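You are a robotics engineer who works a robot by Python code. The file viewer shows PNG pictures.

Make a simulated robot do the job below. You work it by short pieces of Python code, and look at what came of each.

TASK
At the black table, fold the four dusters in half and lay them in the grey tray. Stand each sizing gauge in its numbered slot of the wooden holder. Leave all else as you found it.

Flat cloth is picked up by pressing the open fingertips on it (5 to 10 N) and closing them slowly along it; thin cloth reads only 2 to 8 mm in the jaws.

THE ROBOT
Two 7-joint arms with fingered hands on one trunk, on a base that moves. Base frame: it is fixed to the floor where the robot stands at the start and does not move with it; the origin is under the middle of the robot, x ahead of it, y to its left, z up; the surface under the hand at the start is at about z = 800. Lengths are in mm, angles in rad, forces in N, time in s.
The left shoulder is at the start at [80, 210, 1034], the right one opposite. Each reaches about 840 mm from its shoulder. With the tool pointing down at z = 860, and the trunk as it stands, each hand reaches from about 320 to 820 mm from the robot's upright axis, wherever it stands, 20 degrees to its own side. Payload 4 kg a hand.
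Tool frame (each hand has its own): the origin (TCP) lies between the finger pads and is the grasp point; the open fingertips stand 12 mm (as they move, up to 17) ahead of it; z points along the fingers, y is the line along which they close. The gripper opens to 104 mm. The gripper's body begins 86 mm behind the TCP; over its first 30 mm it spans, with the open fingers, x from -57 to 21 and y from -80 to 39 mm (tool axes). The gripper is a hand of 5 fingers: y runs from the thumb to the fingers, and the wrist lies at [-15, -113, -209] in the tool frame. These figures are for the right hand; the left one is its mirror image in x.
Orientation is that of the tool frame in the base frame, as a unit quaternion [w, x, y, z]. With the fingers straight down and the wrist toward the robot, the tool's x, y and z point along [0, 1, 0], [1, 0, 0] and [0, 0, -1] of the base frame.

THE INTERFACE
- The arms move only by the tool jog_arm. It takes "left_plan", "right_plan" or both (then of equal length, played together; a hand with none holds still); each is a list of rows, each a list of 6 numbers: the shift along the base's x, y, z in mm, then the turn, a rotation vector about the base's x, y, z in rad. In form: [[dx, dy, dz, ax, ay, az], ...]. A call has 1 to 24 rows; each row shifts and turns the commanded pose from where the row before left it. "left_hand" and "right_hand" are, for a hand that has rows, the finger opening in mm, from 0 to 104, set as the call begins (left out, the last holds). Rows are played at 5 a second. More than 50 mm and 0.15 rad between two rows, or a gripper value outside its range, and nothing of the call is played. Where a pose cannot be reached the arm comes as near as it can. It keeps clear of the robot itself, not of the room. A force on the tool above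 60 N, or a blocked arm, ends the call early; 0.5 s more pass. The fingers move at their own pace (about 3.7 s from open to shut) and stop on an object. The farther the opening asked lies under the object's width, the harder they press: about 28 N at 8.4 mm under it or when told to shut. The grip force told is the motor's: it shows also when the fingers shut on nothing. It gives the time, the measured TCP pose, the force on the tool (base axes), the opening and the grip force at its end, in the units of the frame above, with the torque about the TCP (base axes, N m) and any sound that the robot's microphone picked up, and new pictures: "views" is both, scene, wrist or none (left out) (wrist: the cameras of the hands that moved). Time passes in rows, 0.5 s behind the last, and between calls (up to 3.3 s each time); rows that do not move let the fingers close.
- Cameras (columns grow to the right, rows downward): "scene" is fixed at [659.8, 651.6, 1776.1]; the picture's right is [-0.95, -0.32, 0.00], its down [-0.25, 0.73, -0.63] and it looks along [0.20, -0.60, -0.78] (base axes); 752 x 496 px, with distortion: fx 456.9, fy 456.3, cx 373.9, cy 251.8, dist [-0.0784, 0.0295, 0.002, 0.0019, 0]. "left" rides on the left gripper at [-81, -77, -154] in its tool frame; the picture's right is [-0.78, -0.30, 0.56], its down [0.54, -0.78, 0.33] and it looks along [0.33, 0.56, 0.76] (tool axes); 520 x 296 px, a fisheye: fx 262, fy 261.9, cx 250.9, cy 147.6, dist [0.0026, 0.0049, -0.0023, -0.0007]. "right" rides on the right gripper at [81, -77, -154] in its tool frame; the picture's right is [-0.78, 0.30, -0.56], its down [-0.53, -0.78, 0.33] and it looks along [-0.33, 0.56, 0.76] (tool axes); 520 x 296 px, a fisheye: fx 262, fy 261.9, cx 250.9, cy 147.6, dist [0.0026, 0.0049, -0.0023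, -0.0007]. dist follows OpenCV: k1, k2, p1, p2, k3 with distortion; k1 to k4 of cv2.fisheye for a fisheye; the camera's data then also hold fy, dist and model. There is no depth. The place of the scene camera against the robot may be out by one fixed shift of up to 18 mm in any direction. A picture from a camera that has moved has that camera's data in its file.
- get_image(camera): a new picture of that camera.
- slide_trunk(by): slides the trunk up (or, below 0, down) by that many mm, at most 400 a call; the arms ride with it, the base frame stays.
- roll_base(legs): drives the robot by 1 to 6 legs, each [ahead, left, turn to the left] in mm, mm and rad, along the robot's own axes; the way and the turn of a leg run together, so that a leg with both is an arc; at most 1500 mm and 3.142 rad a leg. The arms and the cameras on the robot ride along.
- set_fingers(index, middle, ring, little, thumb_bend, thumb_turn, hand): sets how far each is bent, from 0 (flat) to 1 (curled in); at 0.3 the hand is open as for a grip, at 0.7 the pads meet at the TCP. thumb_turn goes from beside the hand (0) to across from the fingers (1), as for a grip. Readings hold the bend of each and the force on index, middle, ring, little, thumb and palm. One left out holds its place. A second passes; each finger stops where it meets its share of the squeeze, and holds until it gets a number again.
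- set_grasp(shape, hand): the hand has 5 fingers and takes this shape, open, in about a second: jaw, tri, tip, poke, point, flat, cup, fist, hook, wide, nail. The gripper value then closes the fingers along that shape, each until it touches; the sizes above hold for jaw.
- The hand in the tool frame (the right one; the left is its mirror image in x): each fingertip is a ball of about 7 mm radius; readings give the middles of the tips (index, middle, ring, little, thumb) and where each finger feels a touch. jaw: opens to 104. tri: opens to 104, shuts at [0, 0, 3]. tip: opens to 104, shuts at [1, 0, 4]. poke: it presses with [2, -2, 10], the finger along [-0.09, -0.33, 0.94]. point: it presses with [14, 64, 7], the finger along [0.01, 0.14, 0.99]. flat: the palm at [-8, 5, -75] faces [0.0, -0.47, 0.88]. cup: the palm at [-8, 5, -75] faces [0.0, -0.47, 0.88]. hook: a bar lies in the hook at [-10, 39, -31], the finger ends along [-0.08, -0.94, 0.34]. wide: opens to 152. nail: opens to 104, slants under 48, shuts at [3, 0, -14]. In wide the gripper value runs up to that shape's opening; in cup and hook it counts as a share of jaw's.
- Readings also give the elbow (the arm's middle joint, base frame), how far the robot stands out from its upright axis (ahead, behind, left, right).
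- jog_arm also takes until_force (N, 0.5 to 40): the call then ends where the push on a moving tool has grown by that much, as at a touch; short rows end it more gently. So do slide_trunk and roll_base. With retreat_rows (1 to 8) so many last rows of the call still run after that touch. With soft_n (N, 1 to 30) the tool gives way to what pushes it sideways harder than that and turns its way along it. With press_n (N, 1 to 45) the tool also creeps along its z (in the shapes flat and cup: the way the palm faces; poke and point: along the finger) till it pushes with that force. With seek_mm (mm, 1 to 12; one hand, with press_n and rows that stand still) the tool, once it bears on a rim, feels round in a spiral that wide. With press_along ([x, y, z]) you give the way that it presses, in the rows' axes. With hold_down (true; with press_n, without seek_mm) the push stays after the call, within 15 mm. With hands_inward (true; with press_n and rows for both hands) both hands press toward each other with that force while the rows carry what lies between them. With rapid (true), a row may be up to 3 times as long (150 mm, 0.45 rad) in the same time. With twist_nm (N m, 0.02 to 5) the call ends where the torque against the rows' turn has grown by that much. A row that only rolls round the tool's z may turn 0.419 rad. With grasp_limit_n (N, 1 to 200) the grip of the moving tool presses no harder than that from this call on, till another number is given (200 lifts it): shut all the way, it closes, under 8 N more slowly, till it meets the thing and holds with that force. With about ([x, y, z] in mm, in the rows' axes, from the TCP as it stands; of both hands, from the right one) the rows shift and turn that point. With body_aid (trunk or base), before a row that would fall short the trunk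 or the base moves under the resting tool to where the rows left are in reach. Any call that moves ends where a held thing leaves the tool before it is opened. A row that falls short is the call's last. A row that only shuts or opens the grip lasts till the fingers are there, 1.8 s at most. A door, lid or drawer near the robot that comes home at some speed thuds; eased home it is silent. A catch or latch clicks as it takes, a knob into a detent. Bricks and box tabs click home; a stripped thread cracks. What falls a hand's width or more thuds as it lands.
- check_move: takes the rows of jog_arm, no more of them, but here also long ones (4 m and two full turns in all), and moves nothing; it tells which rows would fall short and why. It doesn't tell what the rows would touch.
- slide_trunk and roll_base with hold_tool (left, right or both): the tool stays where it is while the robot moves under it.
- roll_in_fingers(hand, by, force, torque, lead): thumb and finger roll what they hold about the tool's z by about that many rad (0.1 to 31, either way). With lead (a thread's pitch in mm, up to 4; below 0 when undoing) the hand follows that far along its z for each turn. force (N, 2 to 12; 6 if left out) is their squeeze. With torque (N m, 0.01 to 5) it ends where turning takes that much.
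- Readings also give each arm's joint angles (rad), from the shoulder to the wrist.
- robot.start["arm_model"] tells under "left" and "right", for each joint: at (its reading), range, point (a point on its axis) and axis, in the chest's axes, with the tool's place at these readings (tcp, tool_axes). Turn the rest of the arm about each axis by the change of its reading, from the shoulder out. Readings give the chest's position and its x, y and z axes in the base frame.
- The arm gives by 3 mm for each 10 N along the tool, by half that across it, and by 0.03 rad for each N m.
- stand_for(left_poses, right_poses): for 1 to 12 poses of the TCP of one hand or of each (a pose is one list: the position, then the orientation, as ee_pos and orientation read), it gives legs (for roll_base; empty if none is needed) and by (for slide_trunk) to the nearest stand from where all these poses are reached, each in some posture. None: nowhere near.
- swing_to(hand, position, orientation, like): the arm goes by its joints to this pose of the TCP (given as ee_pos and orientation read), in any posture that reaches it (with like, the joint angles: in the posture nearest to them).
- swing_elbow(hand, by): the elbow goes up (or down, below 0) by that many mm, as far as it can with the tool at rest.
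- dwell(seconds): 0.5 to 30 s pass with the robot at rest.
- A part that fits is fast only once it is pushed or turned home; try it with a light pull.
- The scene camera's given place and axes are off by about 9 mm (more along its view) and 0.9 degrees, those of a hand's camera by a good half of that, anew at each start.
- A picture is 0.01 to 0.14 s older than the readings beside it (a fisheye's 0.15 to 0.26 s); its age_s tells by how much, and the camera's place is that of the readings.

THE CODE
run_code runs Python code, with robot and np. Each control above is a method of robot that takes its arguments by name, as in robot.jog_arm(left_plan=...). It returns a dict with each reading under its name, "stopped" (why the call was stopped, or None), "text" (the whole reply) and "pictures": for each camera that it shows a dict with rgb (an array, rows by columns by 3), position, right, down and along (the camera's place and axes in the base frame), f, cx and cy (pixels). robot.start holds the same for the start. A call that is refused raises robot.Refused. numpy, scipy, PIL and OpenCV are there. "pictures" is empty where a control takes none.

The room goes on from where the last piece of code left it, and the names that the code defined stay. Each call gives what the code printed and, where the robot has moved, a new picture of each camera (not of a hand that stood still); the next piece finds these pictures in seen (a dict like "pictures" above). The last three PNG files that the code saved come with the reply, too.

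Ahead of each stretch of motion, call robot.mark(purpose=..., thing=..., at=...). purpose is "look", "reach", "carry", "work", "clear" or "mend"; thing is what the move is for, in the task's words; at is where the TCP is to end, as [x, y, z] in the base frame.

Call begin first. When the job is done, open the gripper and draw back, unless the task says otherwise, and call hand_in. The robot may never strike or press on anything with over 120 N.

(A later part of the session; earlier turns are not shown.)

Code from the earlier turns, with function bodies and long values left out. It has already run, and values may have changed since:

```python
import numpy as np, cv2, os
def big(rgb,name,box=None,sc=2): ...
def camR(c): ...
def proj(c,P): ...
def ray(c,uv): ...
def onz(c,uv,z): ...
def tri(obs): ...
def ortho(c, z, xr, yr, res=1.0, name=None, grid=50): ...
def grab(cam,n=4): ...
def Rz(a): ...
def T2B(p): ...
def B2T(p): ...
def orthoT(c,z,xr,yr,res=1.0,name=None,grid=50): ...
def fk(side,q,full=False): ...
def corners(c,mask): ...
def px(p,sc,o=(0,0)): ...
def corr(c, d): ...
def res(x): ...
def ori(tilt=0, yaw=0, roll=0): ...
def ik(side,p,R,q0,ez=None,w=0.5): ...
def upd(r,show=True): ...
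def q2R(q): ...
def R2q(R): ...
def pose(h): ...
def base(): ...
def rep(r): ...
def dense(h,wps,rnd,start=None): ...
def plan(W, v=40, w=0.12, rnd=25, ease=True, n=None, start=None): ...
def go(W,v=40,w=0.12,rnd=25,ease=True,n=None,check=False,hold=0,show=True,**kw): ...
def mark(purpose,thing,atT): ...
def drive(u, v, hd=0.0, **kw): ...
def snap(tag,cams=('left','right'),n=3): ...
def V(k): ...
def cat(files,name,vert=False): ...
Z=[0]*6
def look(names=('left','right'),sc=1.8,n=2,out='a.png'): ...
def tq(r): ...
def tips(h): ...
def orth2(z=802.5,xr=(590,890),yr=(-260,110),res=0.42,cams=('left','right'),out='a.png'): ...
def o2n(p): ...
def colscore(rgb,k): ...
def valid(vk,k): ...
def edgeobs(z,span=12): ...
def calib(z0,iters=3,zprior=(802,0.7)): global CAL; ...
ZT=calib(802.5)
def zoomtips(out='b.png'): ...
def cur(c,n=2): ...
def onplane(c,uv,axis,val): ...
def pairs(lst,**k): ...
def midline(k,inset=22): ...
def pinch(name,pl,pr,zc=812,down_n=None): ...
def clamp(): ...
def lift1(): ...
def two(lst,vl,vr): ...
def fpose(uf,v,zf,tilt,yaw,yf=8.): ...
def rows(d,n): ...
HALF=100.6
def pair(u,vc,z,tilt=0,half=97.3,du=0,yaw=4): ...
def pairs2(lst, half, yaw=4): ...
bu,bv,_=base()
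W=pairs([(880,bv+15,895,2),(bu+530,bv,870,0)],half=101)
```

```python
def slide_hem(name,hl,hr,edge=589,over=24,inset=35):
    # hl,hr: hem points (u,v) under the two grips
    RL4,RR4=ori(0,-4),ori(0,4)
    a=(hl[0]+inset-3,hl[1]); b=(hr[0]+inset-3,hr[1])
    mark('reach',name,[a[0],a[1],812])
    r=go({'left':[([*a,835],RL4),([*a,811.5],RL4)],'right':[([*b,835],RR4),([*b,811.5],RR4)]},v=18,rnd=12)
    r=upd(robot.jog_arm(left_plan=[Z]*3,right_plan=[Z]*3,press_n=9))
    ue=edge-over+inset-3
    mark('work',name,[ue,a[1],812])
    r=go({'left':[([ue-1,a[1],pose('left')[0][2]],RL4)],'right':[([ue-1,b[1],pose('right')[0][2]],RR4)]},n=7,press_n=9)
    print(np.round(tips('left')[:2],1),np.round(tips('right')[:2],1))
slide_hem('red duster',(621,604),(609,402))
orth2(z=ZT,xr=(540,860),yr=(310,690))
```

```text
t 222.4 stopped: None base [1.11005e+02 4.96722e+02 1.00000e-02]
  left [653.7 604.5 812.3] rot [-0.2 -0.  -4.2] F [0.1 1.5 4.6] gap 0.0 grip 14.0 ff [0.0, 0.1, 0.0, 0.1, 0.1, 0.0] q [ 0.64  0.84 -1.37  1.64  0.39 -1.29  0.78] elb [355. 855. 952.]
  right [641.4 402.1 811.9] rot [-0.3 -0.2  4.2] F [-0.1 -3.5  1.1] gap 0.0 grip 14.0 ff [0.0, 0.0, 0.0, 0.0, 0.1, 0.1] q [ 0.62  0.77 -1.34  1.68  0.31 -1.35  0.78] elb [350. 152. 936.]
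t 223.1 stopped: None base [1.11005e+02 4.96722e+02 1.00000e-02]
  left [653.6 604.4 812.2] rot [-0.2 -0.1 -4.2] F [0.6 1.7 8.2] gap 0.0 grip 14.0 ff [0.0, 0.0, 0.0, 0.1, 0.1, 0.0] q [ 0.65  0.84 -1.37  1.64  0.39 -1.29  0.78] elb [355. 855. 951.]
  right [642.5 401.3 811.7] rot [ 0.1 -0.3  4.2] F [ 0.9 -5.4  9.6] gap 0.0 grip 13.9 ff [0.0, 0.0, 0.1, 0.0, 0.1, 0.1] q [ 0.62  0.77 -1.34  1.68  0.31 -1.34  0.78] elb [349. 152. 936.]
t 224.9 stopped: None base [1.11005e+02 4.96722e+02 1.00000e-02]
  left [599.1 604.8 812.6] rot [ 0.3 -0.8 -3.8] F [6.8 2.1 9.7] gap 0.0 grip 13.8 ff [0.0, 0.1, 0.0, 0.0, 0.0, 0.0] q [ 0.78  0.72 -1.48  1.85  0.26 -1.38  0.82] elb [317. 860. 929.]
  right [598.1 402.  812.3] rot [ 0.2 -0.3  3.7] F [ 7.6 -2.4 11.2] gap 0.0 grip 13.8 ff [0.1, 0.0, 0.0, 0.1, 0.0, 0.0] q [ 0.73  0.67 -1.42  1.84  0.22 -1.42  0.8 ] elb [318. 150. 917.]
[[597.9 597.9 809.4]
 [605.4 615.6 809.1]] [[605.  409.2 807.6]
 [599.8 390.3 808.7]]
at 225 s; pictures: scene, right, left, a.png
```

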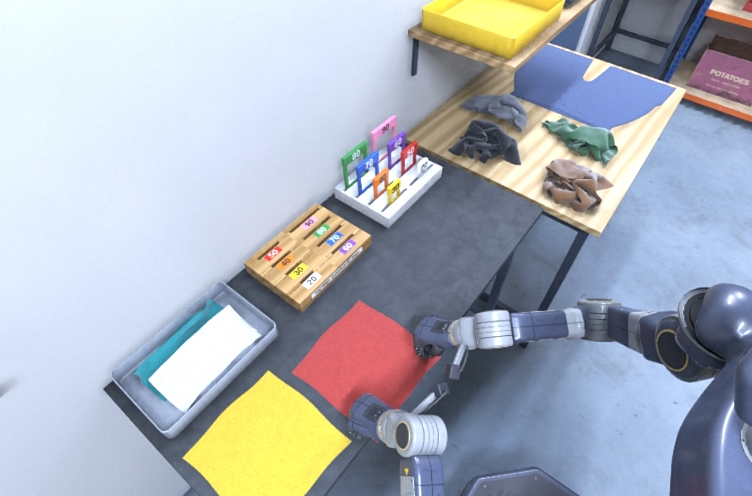

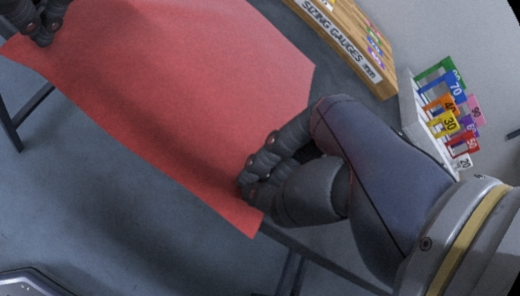

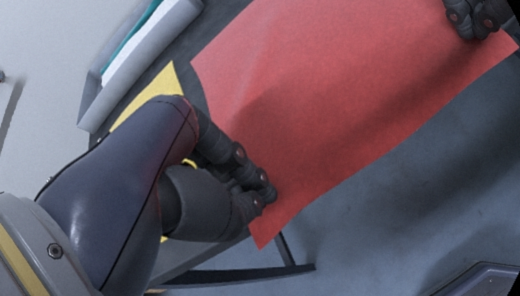

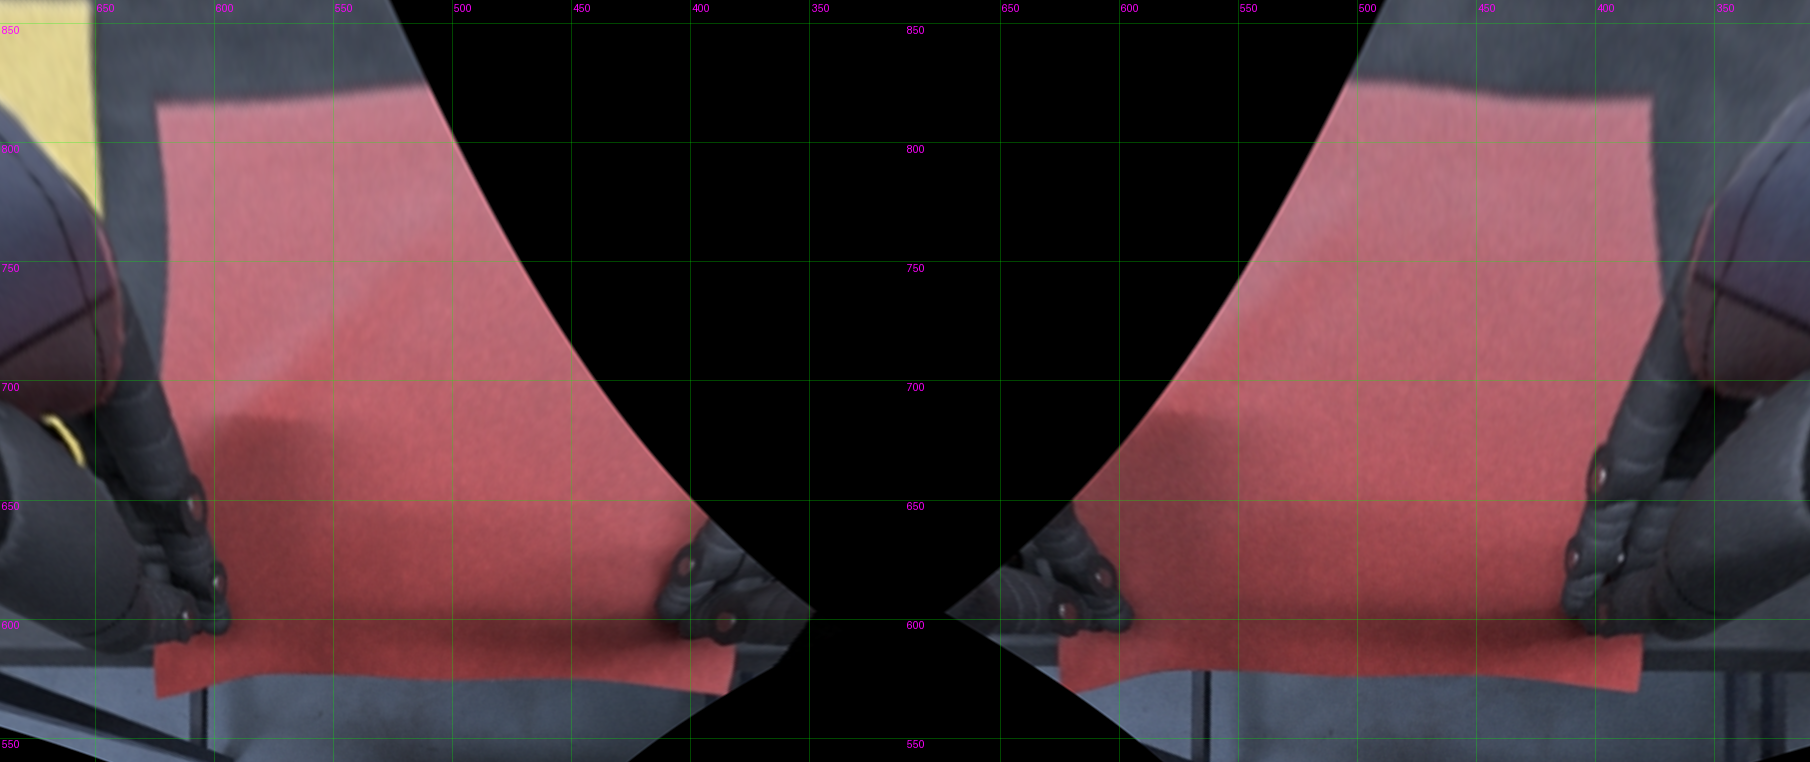

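```python
import inspect
print(pose('left'),pose('right'),base())
look()
```

```text
(array([599.0852594 , 604.77140473, 812.6       ]), array([[ 0.06671214,  0.99767957,  0.01360051],
       [ 0.99775606, -0.06678253,  0.00478849],
       [ 0.00568566,  0.01325054, -0.99989604]])) (array([598.07709942, 401.99785218, 812.3       ]), array([[-0.06523432,  0.99785768,  0.00495407],
       [ 0.99786348,  0.06521518,  0.00393147],
       [ 0.00359996,  0.00519995, -0.99998   ]])) (np.float64(111.0054791614493), np.float64(496.7221190928958), np.float64(0.010065850398865872))
at 228 s; pictures: a.png
```

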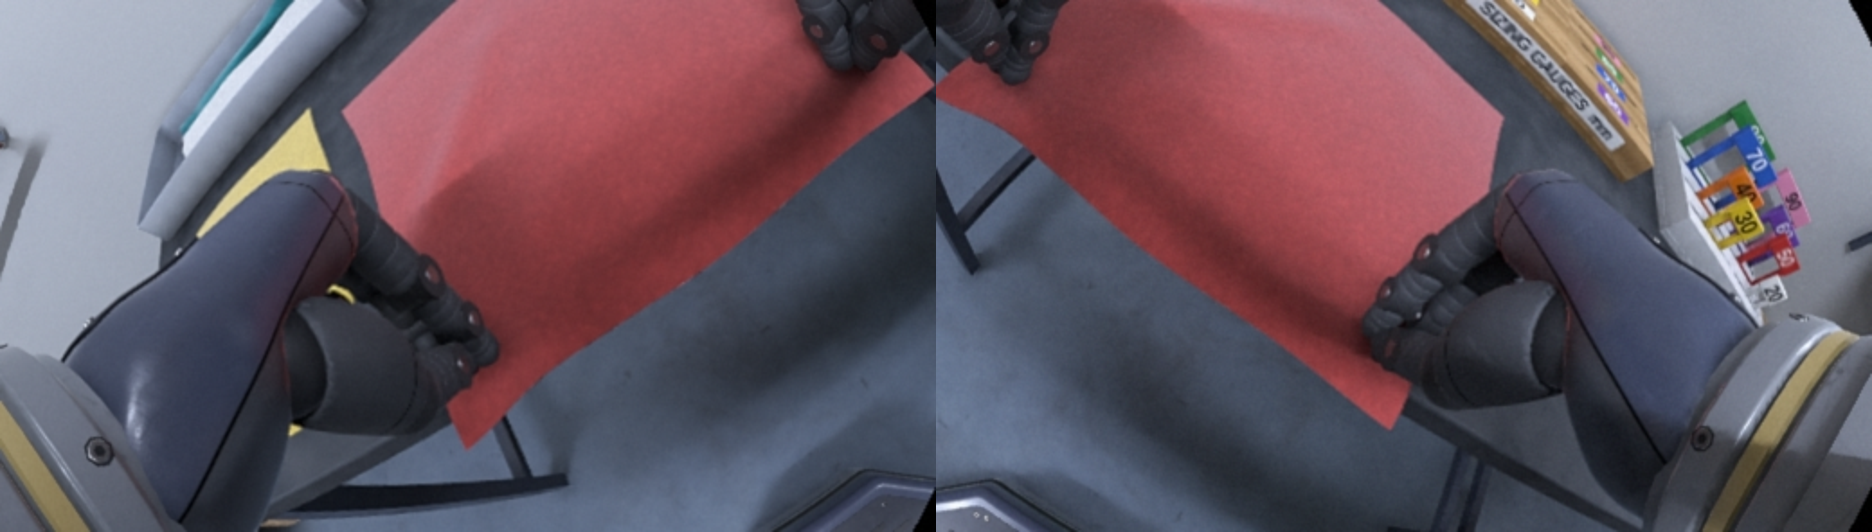

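```python
HALF=101.4; vc=503.4
W=pairs([(594,vc,832,8),(550,vc,823,35),(556,vc,805,50),(576,vc,806.5,50)],half=HALF)
go(W,v=22,w=0.12,rnd=10,check=True)
pl=plan(W,22,0.12,10,True,None)
print(np.round(np.array(pl['left']),2))
```

```text
11 rows: every row is in reach
[[-1.51  0.56  6.16 -0.02 -0.04 -0.  ]
 [-3.62  1.33 10.48 -0.04 -0.07 -0.  ]
 [-8.44  3.08  0.85 -0.04 -0.1  -0.  ]
 [-9.37  3.41 -2.04 -0.04 -0.1  -0.  ]
 [-9.37  3.41 -2.04 -0.04 -0.1   0.  ]
 [-9.35  3.4  -2.05 -0.04 -0.1   0.  ]
 [-3.25  1.18 -4.82 -0.04 -0.1  -0.  ]
 [ 2.3  -0.84 -7.34 -0.04 -0.1   0.  ]
 [ 5.09 -1.85 -5.81 -0.04 -0.09 -0.  ]
 [10.33 -3.76  0.08  0.    0.    0.  ]
 [ 5.5  -2.    0.44  0.    0.    0.  ]]
at 230 s; pictures: scene
```

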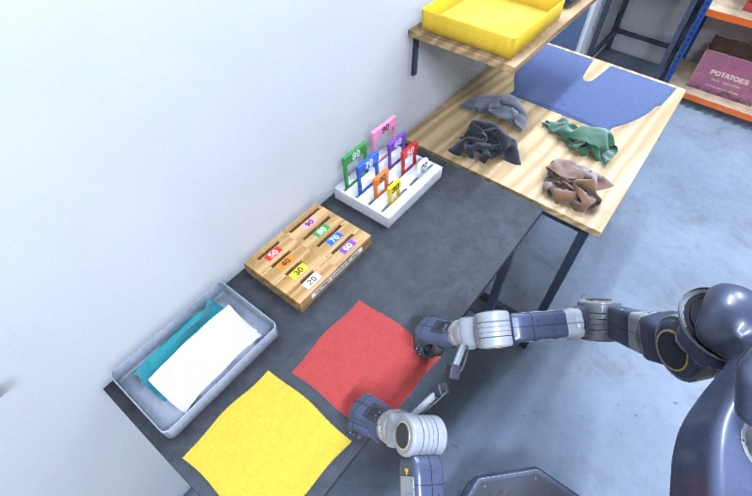

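```python
mark('reach','red duster',[576,vc+HALF,806.5])
r=go(W,v=22,w=0.12,rnd=10,left_hand=44,right_hand=44,hold=1)
print(np.round(tips('left'),1),np.round(tips('right'),1))
look(); zoomtips()
```

```text
t 232.5 stopped: None base [1.11005e+02 4.96722e+02 1.00000e-02]
  left [572.7 604.3 802.3] rot [ -1.7 -49.   -3.6] F [-2.1  0.1 -1.9] gap 44.4 grip 0.1 ff [0.0, 0.1, 0.0, 0.0, 0.0, 0.1] q [ 1.3   0.69 -2.49  1.79 -1.24 -1.1   1.91] elb [234. 904. 934.]
  right [572.9 402.5 802.4] rot [  1.4 -49.2   3.6] F [-1.6  1.2  1. ] gap 40.5 grip 0.2 ff [0.0, 0.0, 0.0, 0.1, 0.0, 0.0] q [ 1.32  0.62 -2.49  1.78 -1.27 -1.09  1.85] elb [228. 102. 920.]
[[594.9 596.6 821.3]
 [595.5 613.4 821.6]
 [594.2 630.4 824.7]
 [586.7 645.5 833. ]
 [555.2 605.3 777.4]] [[594.8 409.4 820.9]
 [595.4 393.4 822.1]
 [593.8 376.5 823.8]
 [587.4 360.7 835.5]
 [555.4 400.7 777.9]]
at 232 s; pictures: scene, right, left, a.png, b.png
```

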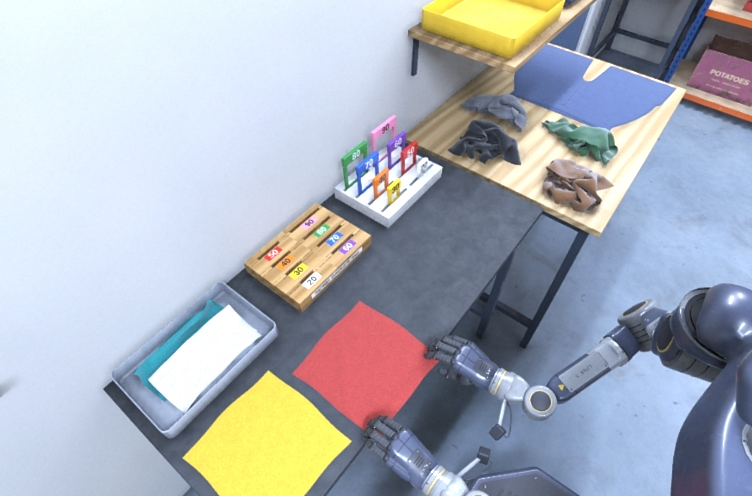

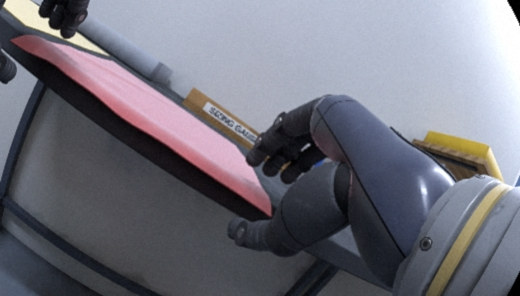

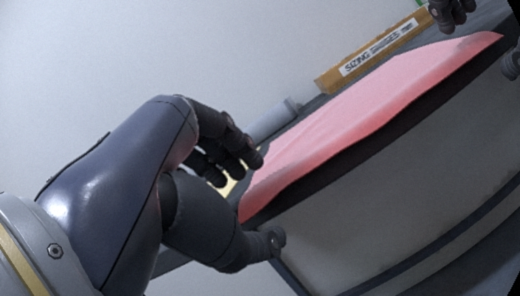

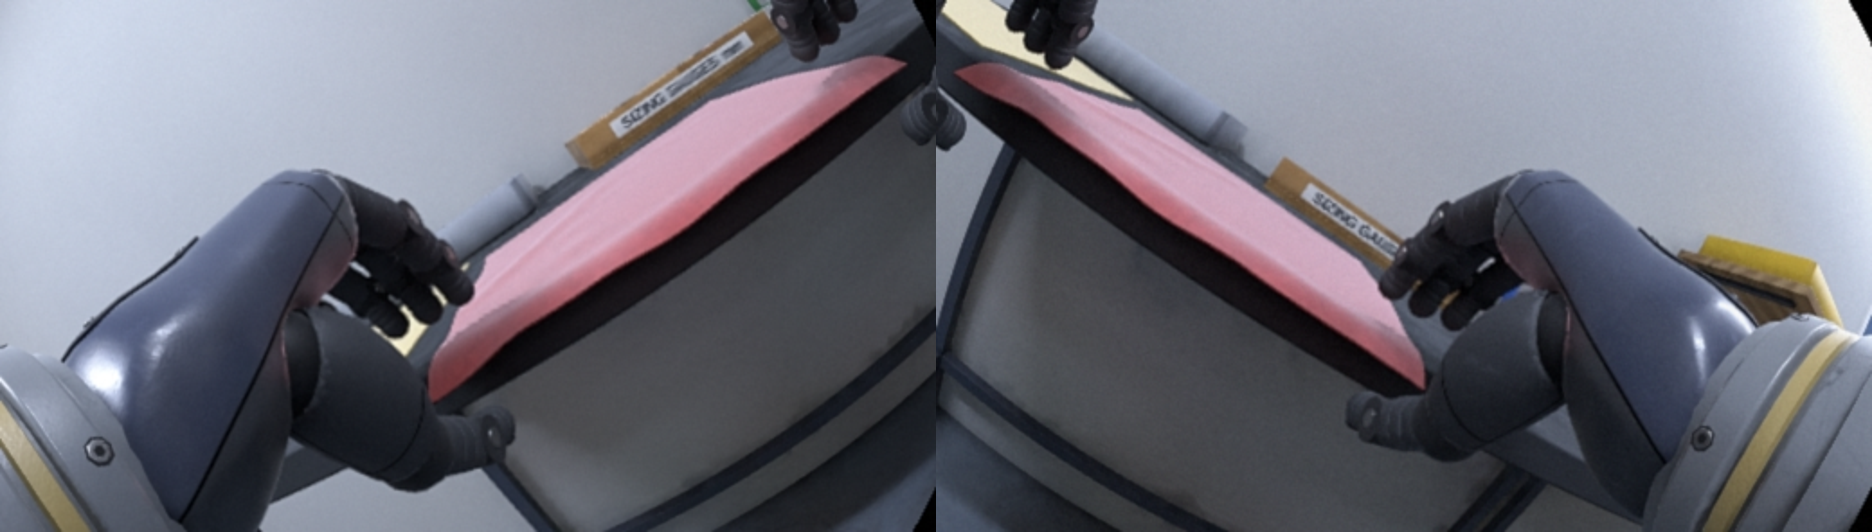

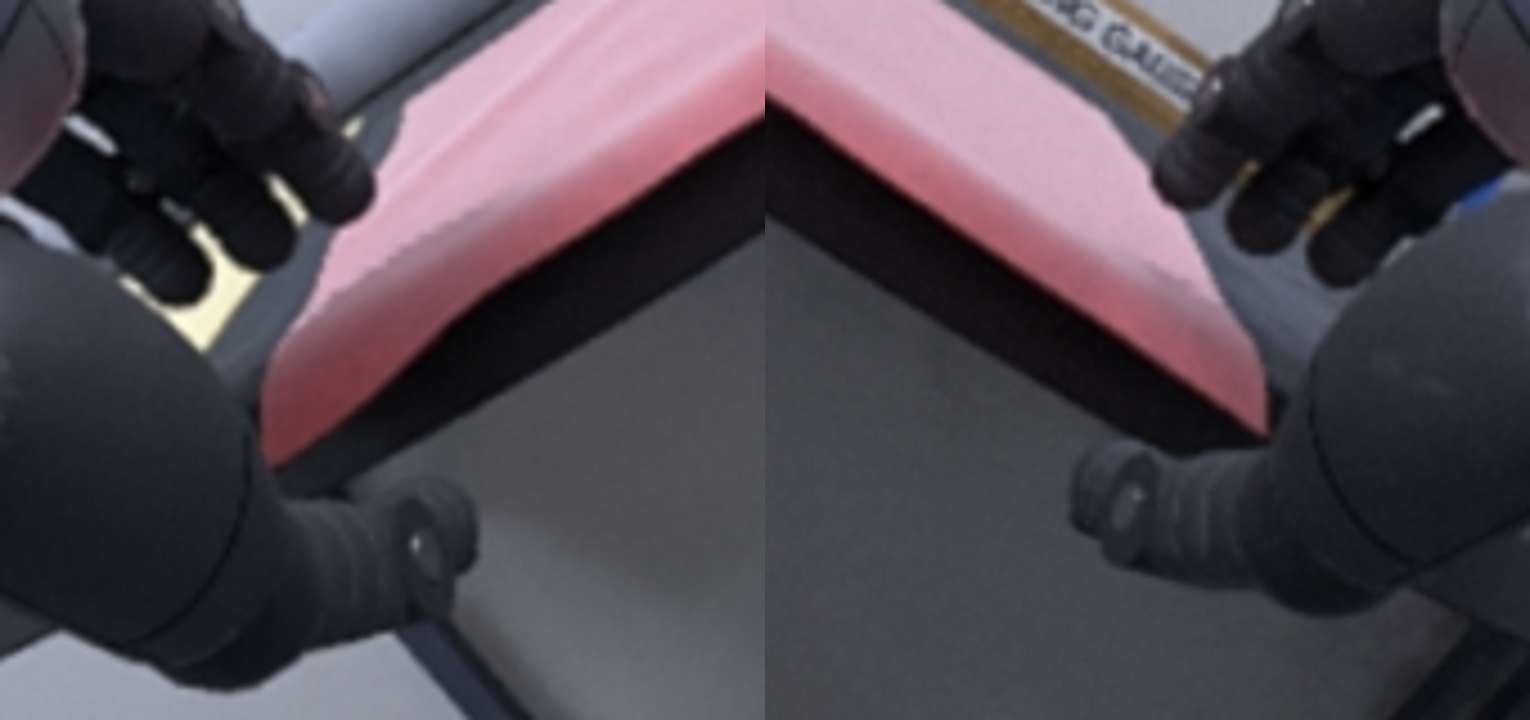

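```python
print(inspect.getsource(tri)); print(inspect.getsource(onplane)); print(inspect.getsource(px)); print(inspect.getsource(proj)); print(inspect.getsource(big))
cl,cr=cur('left',3),cur('right',3)
snap('14')
print(tri([cl,cr],[(180+272/4.5,120+467/4.5),(10.6,40.6)]))
print(tri([cl,cr],[(503.3,35),(160+(1268-765)/4.5,120+437/4.5)]))
```

```text
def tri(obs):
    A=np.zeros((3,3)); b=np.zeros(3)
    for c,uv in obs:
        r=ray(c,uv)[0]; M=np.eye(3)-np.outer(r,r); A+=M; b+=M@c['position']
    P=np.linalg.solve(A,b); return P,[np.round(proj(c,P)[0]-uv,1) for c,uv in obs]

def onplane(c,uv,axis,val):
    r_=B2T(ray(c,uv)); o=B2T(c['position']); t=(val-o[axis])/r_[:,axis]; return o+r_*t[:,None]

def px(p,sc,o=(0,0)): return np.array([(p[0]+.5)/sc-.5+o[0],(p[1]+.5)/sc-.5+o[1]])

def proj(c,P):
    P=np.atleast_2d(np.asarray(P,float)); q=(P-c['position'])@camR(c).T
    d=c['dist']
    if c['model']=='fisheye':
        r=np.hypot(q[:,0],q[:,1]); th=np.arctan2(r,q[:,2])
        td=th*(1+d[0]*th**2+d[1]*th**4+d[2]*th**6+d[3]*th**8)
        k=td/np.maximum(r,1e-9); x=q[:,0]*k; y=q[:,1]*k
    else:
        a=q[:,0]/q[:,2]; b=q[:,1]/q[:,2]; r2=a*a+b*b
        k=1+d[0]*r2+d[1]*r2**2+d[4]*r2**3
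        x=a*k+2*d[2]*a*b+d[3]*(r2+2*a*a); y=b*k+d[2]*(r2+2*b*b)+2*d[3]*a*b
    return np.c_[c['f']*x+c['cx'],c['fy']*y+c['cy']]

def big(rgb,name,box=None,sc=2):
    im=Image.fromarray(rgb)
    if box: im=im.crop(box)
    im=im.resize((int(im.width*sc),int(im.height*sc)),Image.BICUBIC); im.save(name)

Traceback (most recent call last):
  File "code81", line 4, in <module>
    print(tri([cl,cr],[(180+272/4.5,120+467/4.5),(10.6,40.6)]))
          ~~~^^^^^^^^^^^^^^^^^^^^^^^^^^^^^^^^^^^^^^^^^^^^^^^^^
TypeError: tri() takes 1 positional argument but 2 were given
at 232 s; pictures: none, as the robot has not moved
```

```python
def triT(obs):
    P,e=tri([(c,np.array(uv,float)) for c,uv in obs]); return np.round(B2T(P),1),e
print(triT([(cl,px((272,467),4.5,(180,120))),(cr,px((955-936,73),1.8))]))
print(triT([(cl,px((906,63),1.8)),(cr,px((1268-765,437),4.5,(160,120)))]))
# hem points along edge near left grip (left cam) on plane v=605; right cam on plane v=402
for p in [(350,412),(420,350),(480,300),(560,250)]:
    print('L',np.round(onplane(cl,px(p,4.5,(180,120)),1,605),1))
for p in [(1200,395),(1130,348),(1060,300),(1000,258)]:
    print('R',np.round(onplane(cr,px((p[0]-765,p[1]),4.5,(160,120)),1,402),1))
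print(B2T(cl['position']),B2T(cr['position']))
```

```text
(array([566.5, 624.3, 793. ]), [array([0. , 0.1]), array([ 0., -0.])])
(array([571. , 377.9, 793.9]), [array([0. , 0.1]), array([ 0. , -0.1])])
L [[559.6 605.  796.7]]
L [[602.8 605.  786. ]]
L [[659.5 605.  771.1]]
L [[787.8 605.  732.7]]
R [[552.  402.  799.3]]
R [[587.4 402.  790.6]]
R [[640.3 402.  777.7]]
R [[712.6 402.  760. ]]
[407.23392799 540.32127964 846.47239118] [395.84462186 474.95705024 841.11443044]
at 232 s; pictures: none, as the robot has not moved
```

```python
mark('reach','red duster',[581,vc+HALF,807.5])
r=upd(robot.jog_arm(left_plan=rows([22.5,0,3.5],4),right_plan=rows([22.0,0,3.5],4)))
print(np.round(tips('left')[[0,4]],1),np.round(tips('right')[[0,4]],1))
zoomtips('a.png')
r=upd(robot.jog_arm(left_plan=rows([-14,0,1.5],7)+[Z]*3,right_plan=rows([-13.5,0,1.5],7)+[Z]*3,left_hand=0,right_hand=0,grasp_limit_n=16))
print(np.round(tips('left')[[0,4]],1),np.round(tips('right')[[0,4]],1))
zoomtips()
```

```text
t 233.7 stopped: None base [1.11005e+02 4.96722e+02 1.00000e-02]
  left [595.5 604.1 806. ] rot [ -1.8 -48.9  -3.7] F [-3.1 -0.1 -1.1] gap 44.4 grip 0.1 ff [0.0, 0.0, 0.1, 0.0, 0.0, 0.1] q [ 1.25  0.68 -2.39  1.76 -1.21 -1.04  1.88] elb [239. 899. 930.]
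  right [595.  403.  805.7] rot [  1.3 -49.2   3.6] F [1.6 0.7 1.4] gap 40.5 grip 0.0 ff [0.1, 0.0, 0.0, 0.0, 0.1, 0.0] q [ 1.29  0.6  -2.38  1.75 -1.24 -1.02  1.83] elb [232. 109. 915.]
[[617.7 596.4 825. ]
 [578.  605.1 781.1]] [[616.9 409.9 824.2]
 [577.6 401.2 781.2]]
t 236.1 stopped: None base [1.11005e+02 4.96722e+02 1.00000e-02]
  left [580.7 604.1 808.4] rot [ -1.8 -49.1  -3.7] F [-0.  -1.4 -1.2] gap 0.0 grip 16.1 ff [0.0, 0.1, 0.0, 0.1, 0.0, 0.1] q [ 1.28  0.69 -2.45  1.8  -1.22 -1.08  1.88] elb [236. 904. 934.]
  right [581.  402.9 808.2] rot [  1.3 -49.4   3.7] F [ 0.9 -0.6  4.3] gap 0.0 grip 15.8 ff [0.0, 0.1, 0.1, 0.0, 0.0, 0.0] q [ 1.31  0.62 -2.44  1.78 -1.25 -1.07  1.83] elb [231. 103. 919.]
[[585.4 597.7 809.3]
 [577.9 603.5 799. ]] [[585.8 407.  807.9]
 [578.3 402.9 799.1]]
at 236 s; pictures: scene, right, left, a.png, b.png
```

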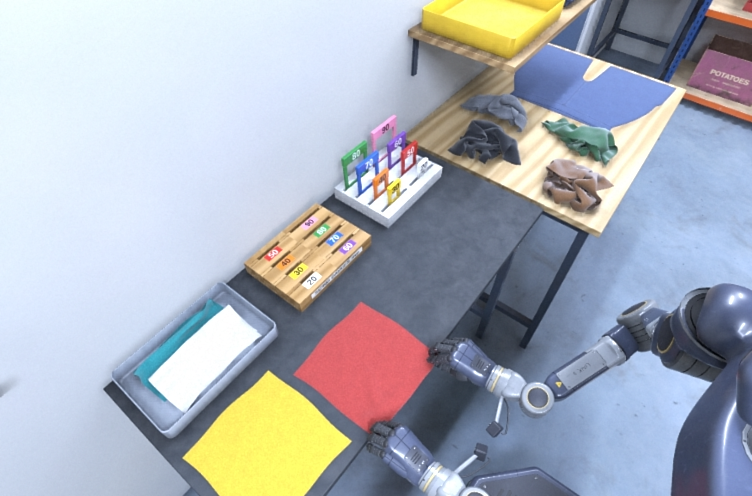

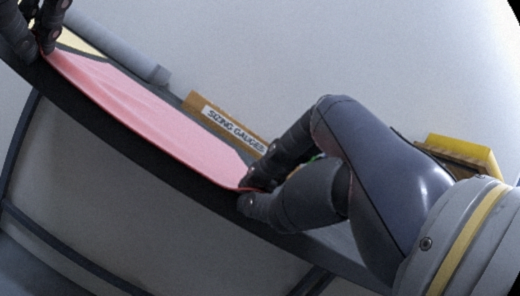

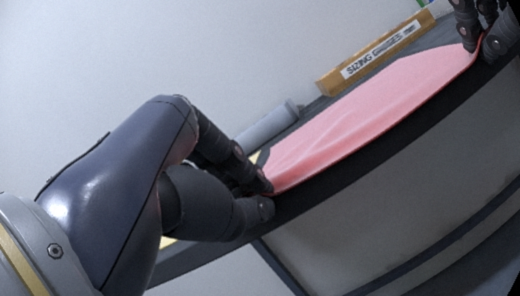

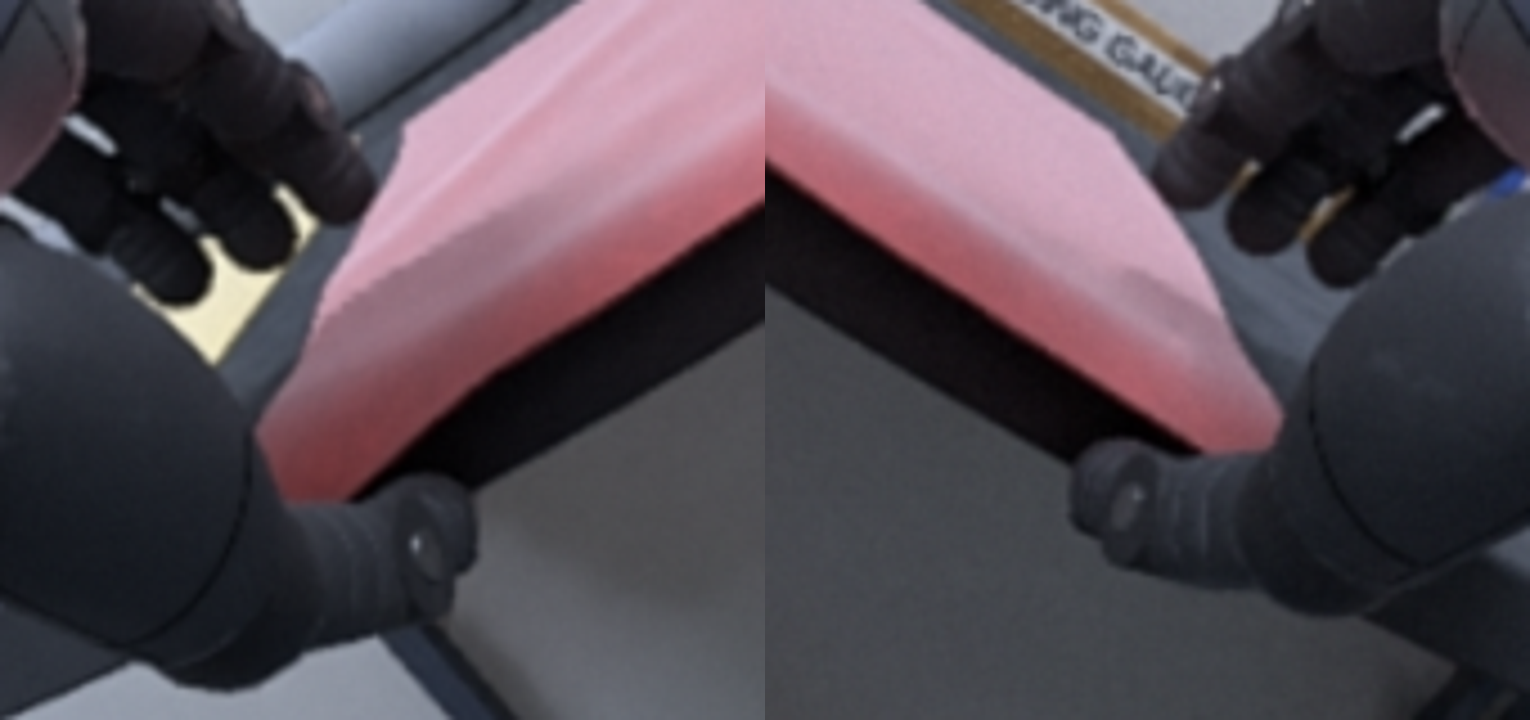

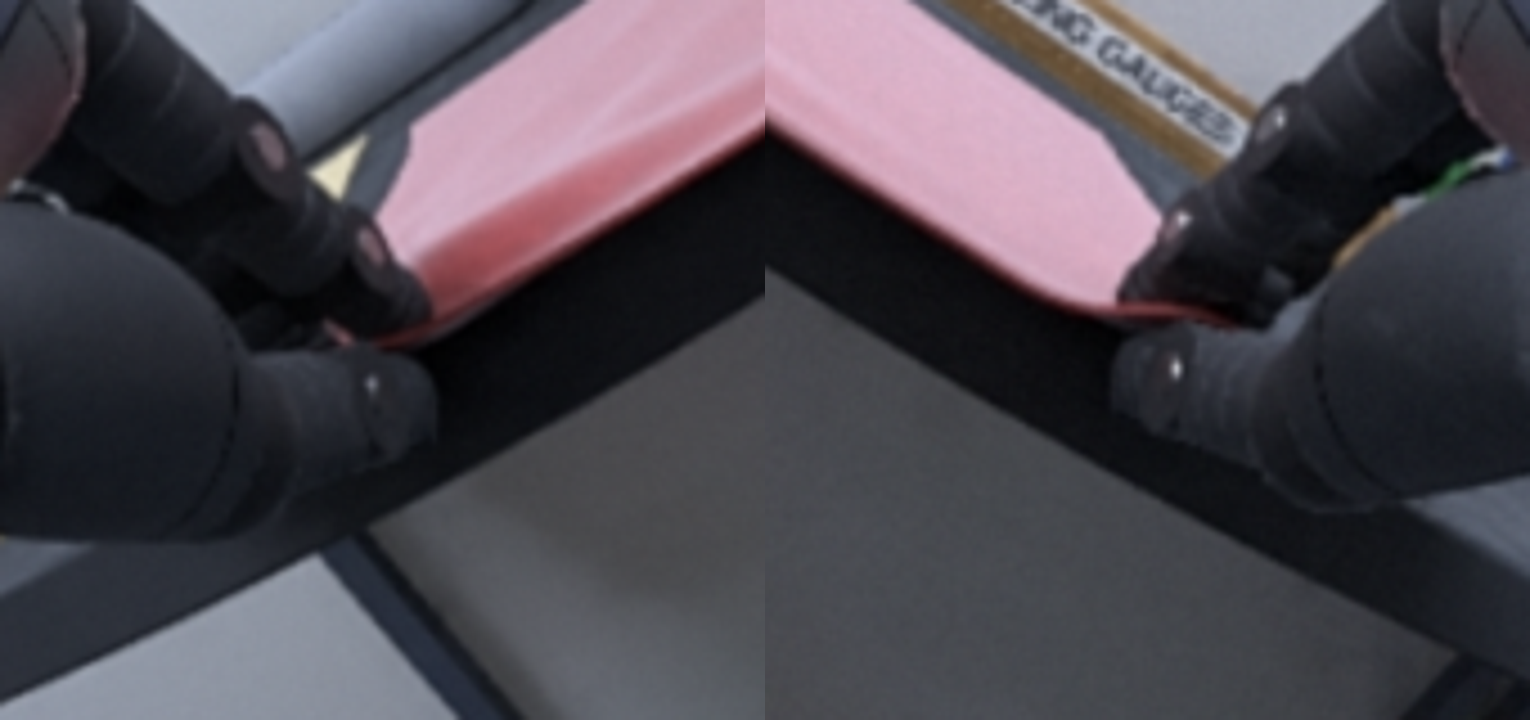

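```python
pl_,pr_=pose('left')[0],pose('right')[0]; HALF=(pl_[1]-pr_[1])/2; vc=(pl_[1]+pr_[1])/2; print(HALF,vc)
mark('work','red duster',[655,vc+HALF,1075])
r=go(pairs([(584,vc,830,46),(600,vc,862,40),(615,vc,895,38)],half=HALF),v=22,rnd=12)
look(); zoomtips()
```

```text
100.6091118352511 503.53318832072824
t 238.3 stopped: None base [1.11005e+02 4.96722e+02 1.00000e-02]
  left [614.9 603.9 894.7] rot [ -1.4 -37.9  -4. ] F [-2.2  2.6 -2.6] gap 0.0 grip 15.9 ff [0.0, 0.0, 0.0, 0.0, 0.0, 0.0] q [ 1.1   0.74 -1.97  2.07 -0.52 -1.07  1.28] elb [268. 901. 940.]
  right [614.8 403.4 894.6] rot [  1.3 -38.1   3.9] F [-1.  -1.7 -1.3] gap 0.0 grip 16.3 ff [0.0, 0.0, 0.0, 0.0, 0.0, 0.0] q [ 1.12  0.6  -1.94  2.06 -0.57 -1.05  1.16] elb [253. 121. 911.]
at 238 s; pictures: scene, right, left, a.png, b.png
```

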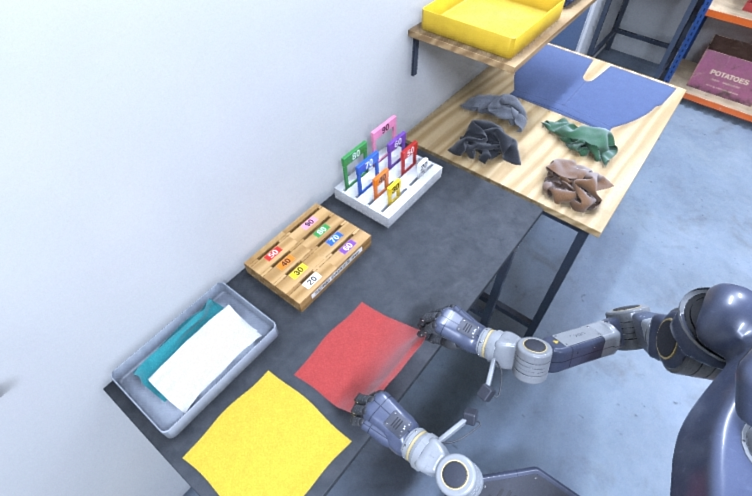

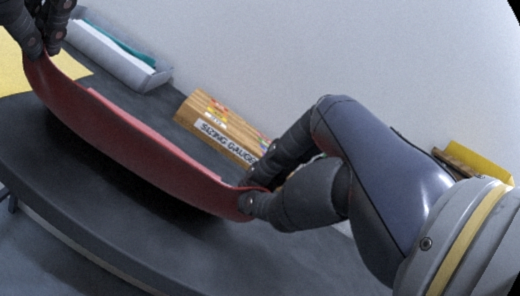

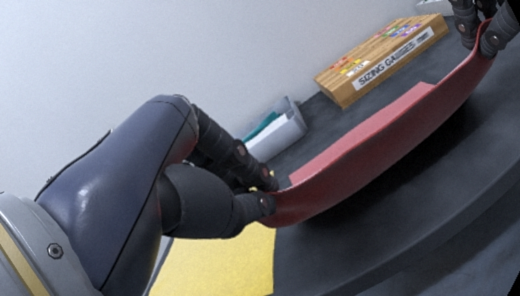

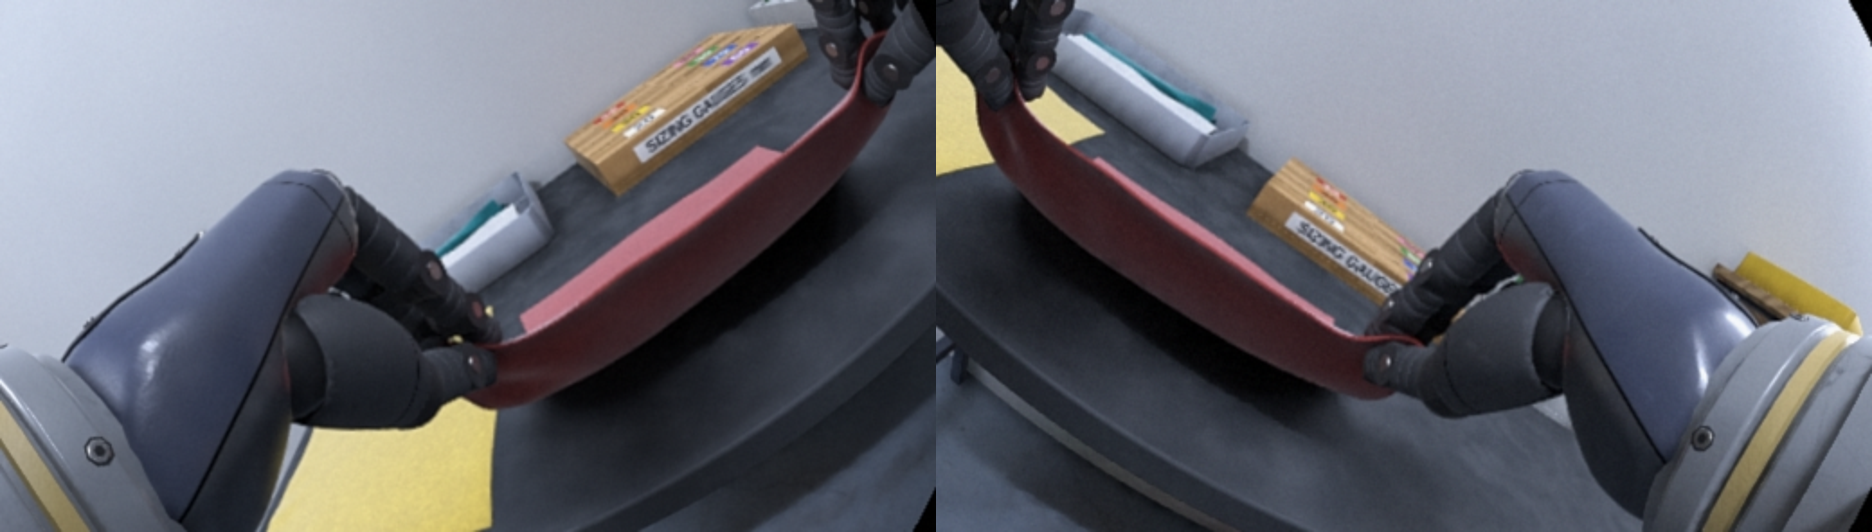

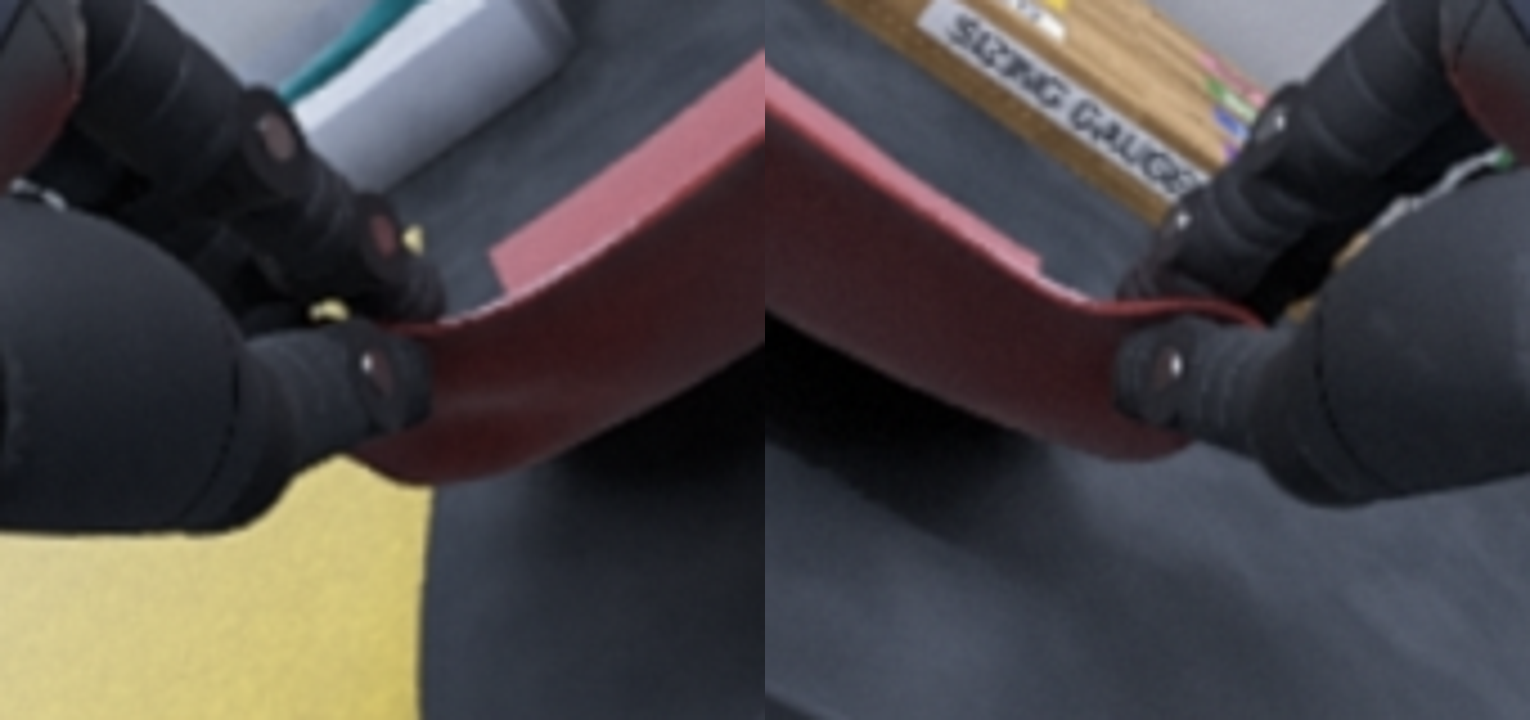

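```python
snap('15')
r=go(pairs([(640,vc,955,34),(655,vc,1100,25)],half=HALF),v=34,rnd=20)
snap('16')
mark('carry','red duster',[875,712+HALF,1100])
r=drive(330,707)
look()
```

```text
t 240.7 stopped: None base [1.11005e+02 4.96722e+02 1.00000e-02]
  left [ 656.   604.3 1099.6] rot [ -1.1 -25.   -3.8] F [-0.8 -0.2 -2. ] gap 0.0 grip 15.3 ff [0.0, 0.1, 0.0, 0.1, 0.0, 0.0] q [ 0.57  1.32 -1.01  1.99  0.55 -1.62  0.9 ] elb [ 424.  877. 1071.]
  right [ 656.   403.3 1099.6] rot [  0.7 -24.9   3.9] F [-0.2 -1.6  1. ] gap 0.0 grip 15.9 ff [0.0, 0.1, 0.0, 0.0, 0.0, 0.1] q [ 0.45  1.23 -0.92  1.98  0.43 -1.7   0.83] elb [ 438.  150. 1045.]
t 243.5 stopped: None base [ 3.31019e+02  7.03012e+02 -1.00000e-02]
  left [ 875.1  807.6 1099.3] rot [ -1.4 -25.   -4.9] F [-1.4 -0.3 -0.3] gap 0.0 grip 15.8 ff [0.0, 0.0, 0.0, 0.0, 0.0, 0.0] q [ 0.57  1.32 -1.01  1.99  0.55 -1.62  0.9 ] elb [ 647. 1084. 1070.]
  right [ 872.   606.3 1099.2] rot [  0.5 -25.    3. ] F [-0.7 -0.5  0.8] gap 0.0 grip 15.8 ff [0.0, 0.1, 0.0, 0.0, 0.0, 0.0] q [ 0.46  1.23 -0.92  1.98  0.43 -1.7   0.83] elb [ 648.  356. 1044.]
at 244 s; pictures: scene, right, left, a.png
```

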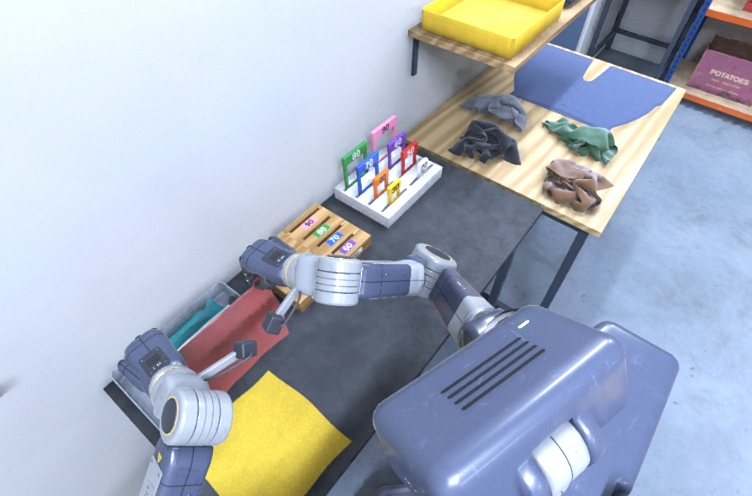

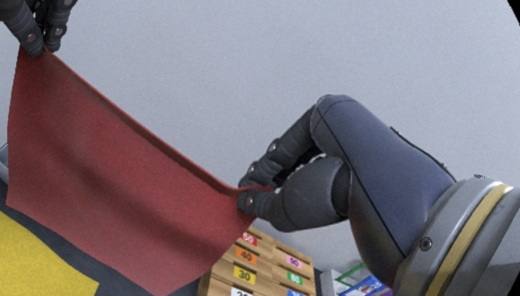

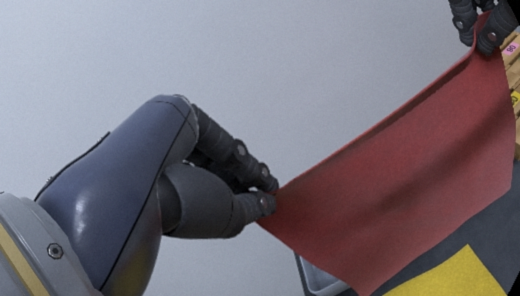

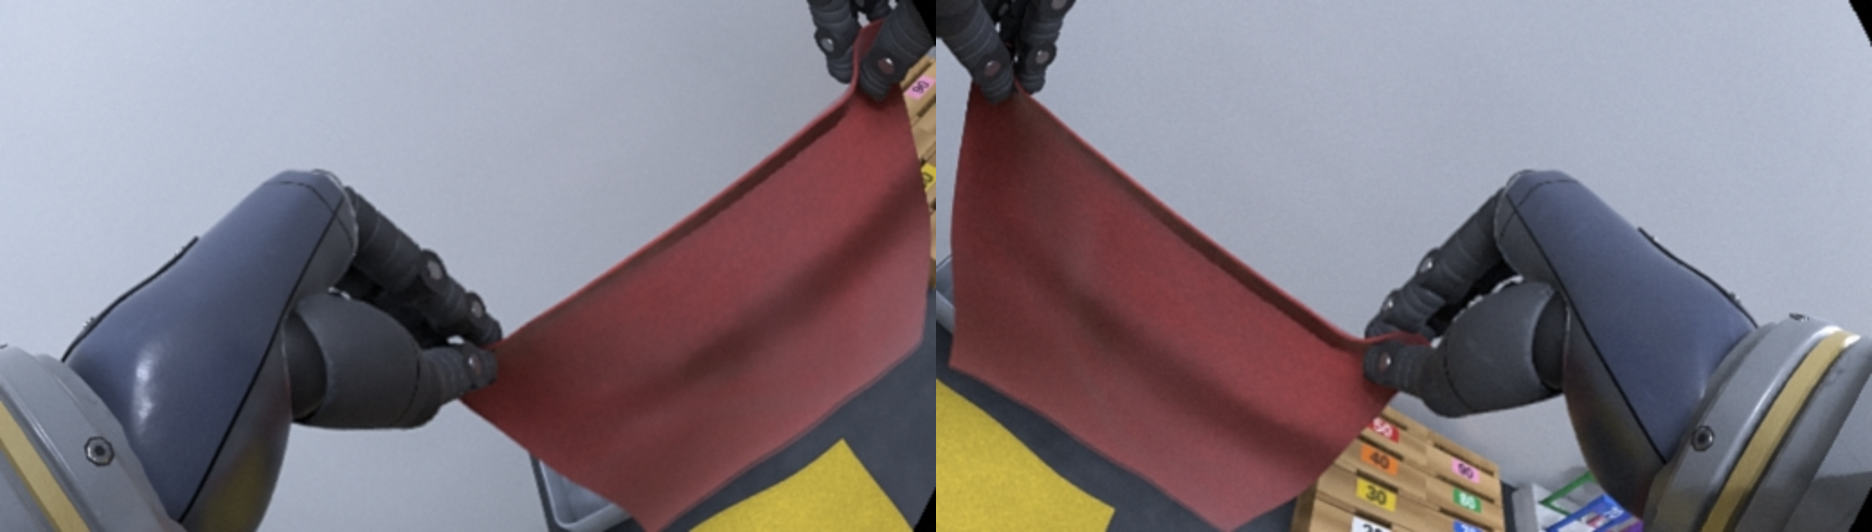

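```python
snap('17')
cl,cr=V('L17'),V('R17')
print(triT([(cl,px((652,535),1.8)),(cr,px((951-936,364),1.8))]))
print(triT([(cl,px((922,342),1.8)),(cr,px((1228-936,533),1.8))]))
print(triT([(cl,px((789,441),1.8)),(cr,px((1090-936,441),1.8))]))
big(V('L16')['rgb'],'_1.png',None,1.8);big(V('R16')['rgb'],'_2.png',None,1.8);cat(['_1.png','_2.png'],'a.png')
```

```text
(array([867.7, 818.9, 855.9]), [array([-0.1, -0.4]), array([-0.3,  0.3])])
(array([856.8, 580.6, 884.6]), [array([-0.9, -2.7]), array([-1.8,  2. ])])
(array([872.5, 697.5, 872.7]), [array([-0.7, -4.4]), array([-3.3,  2.6])])
at 246 s; pictures: a.png
```

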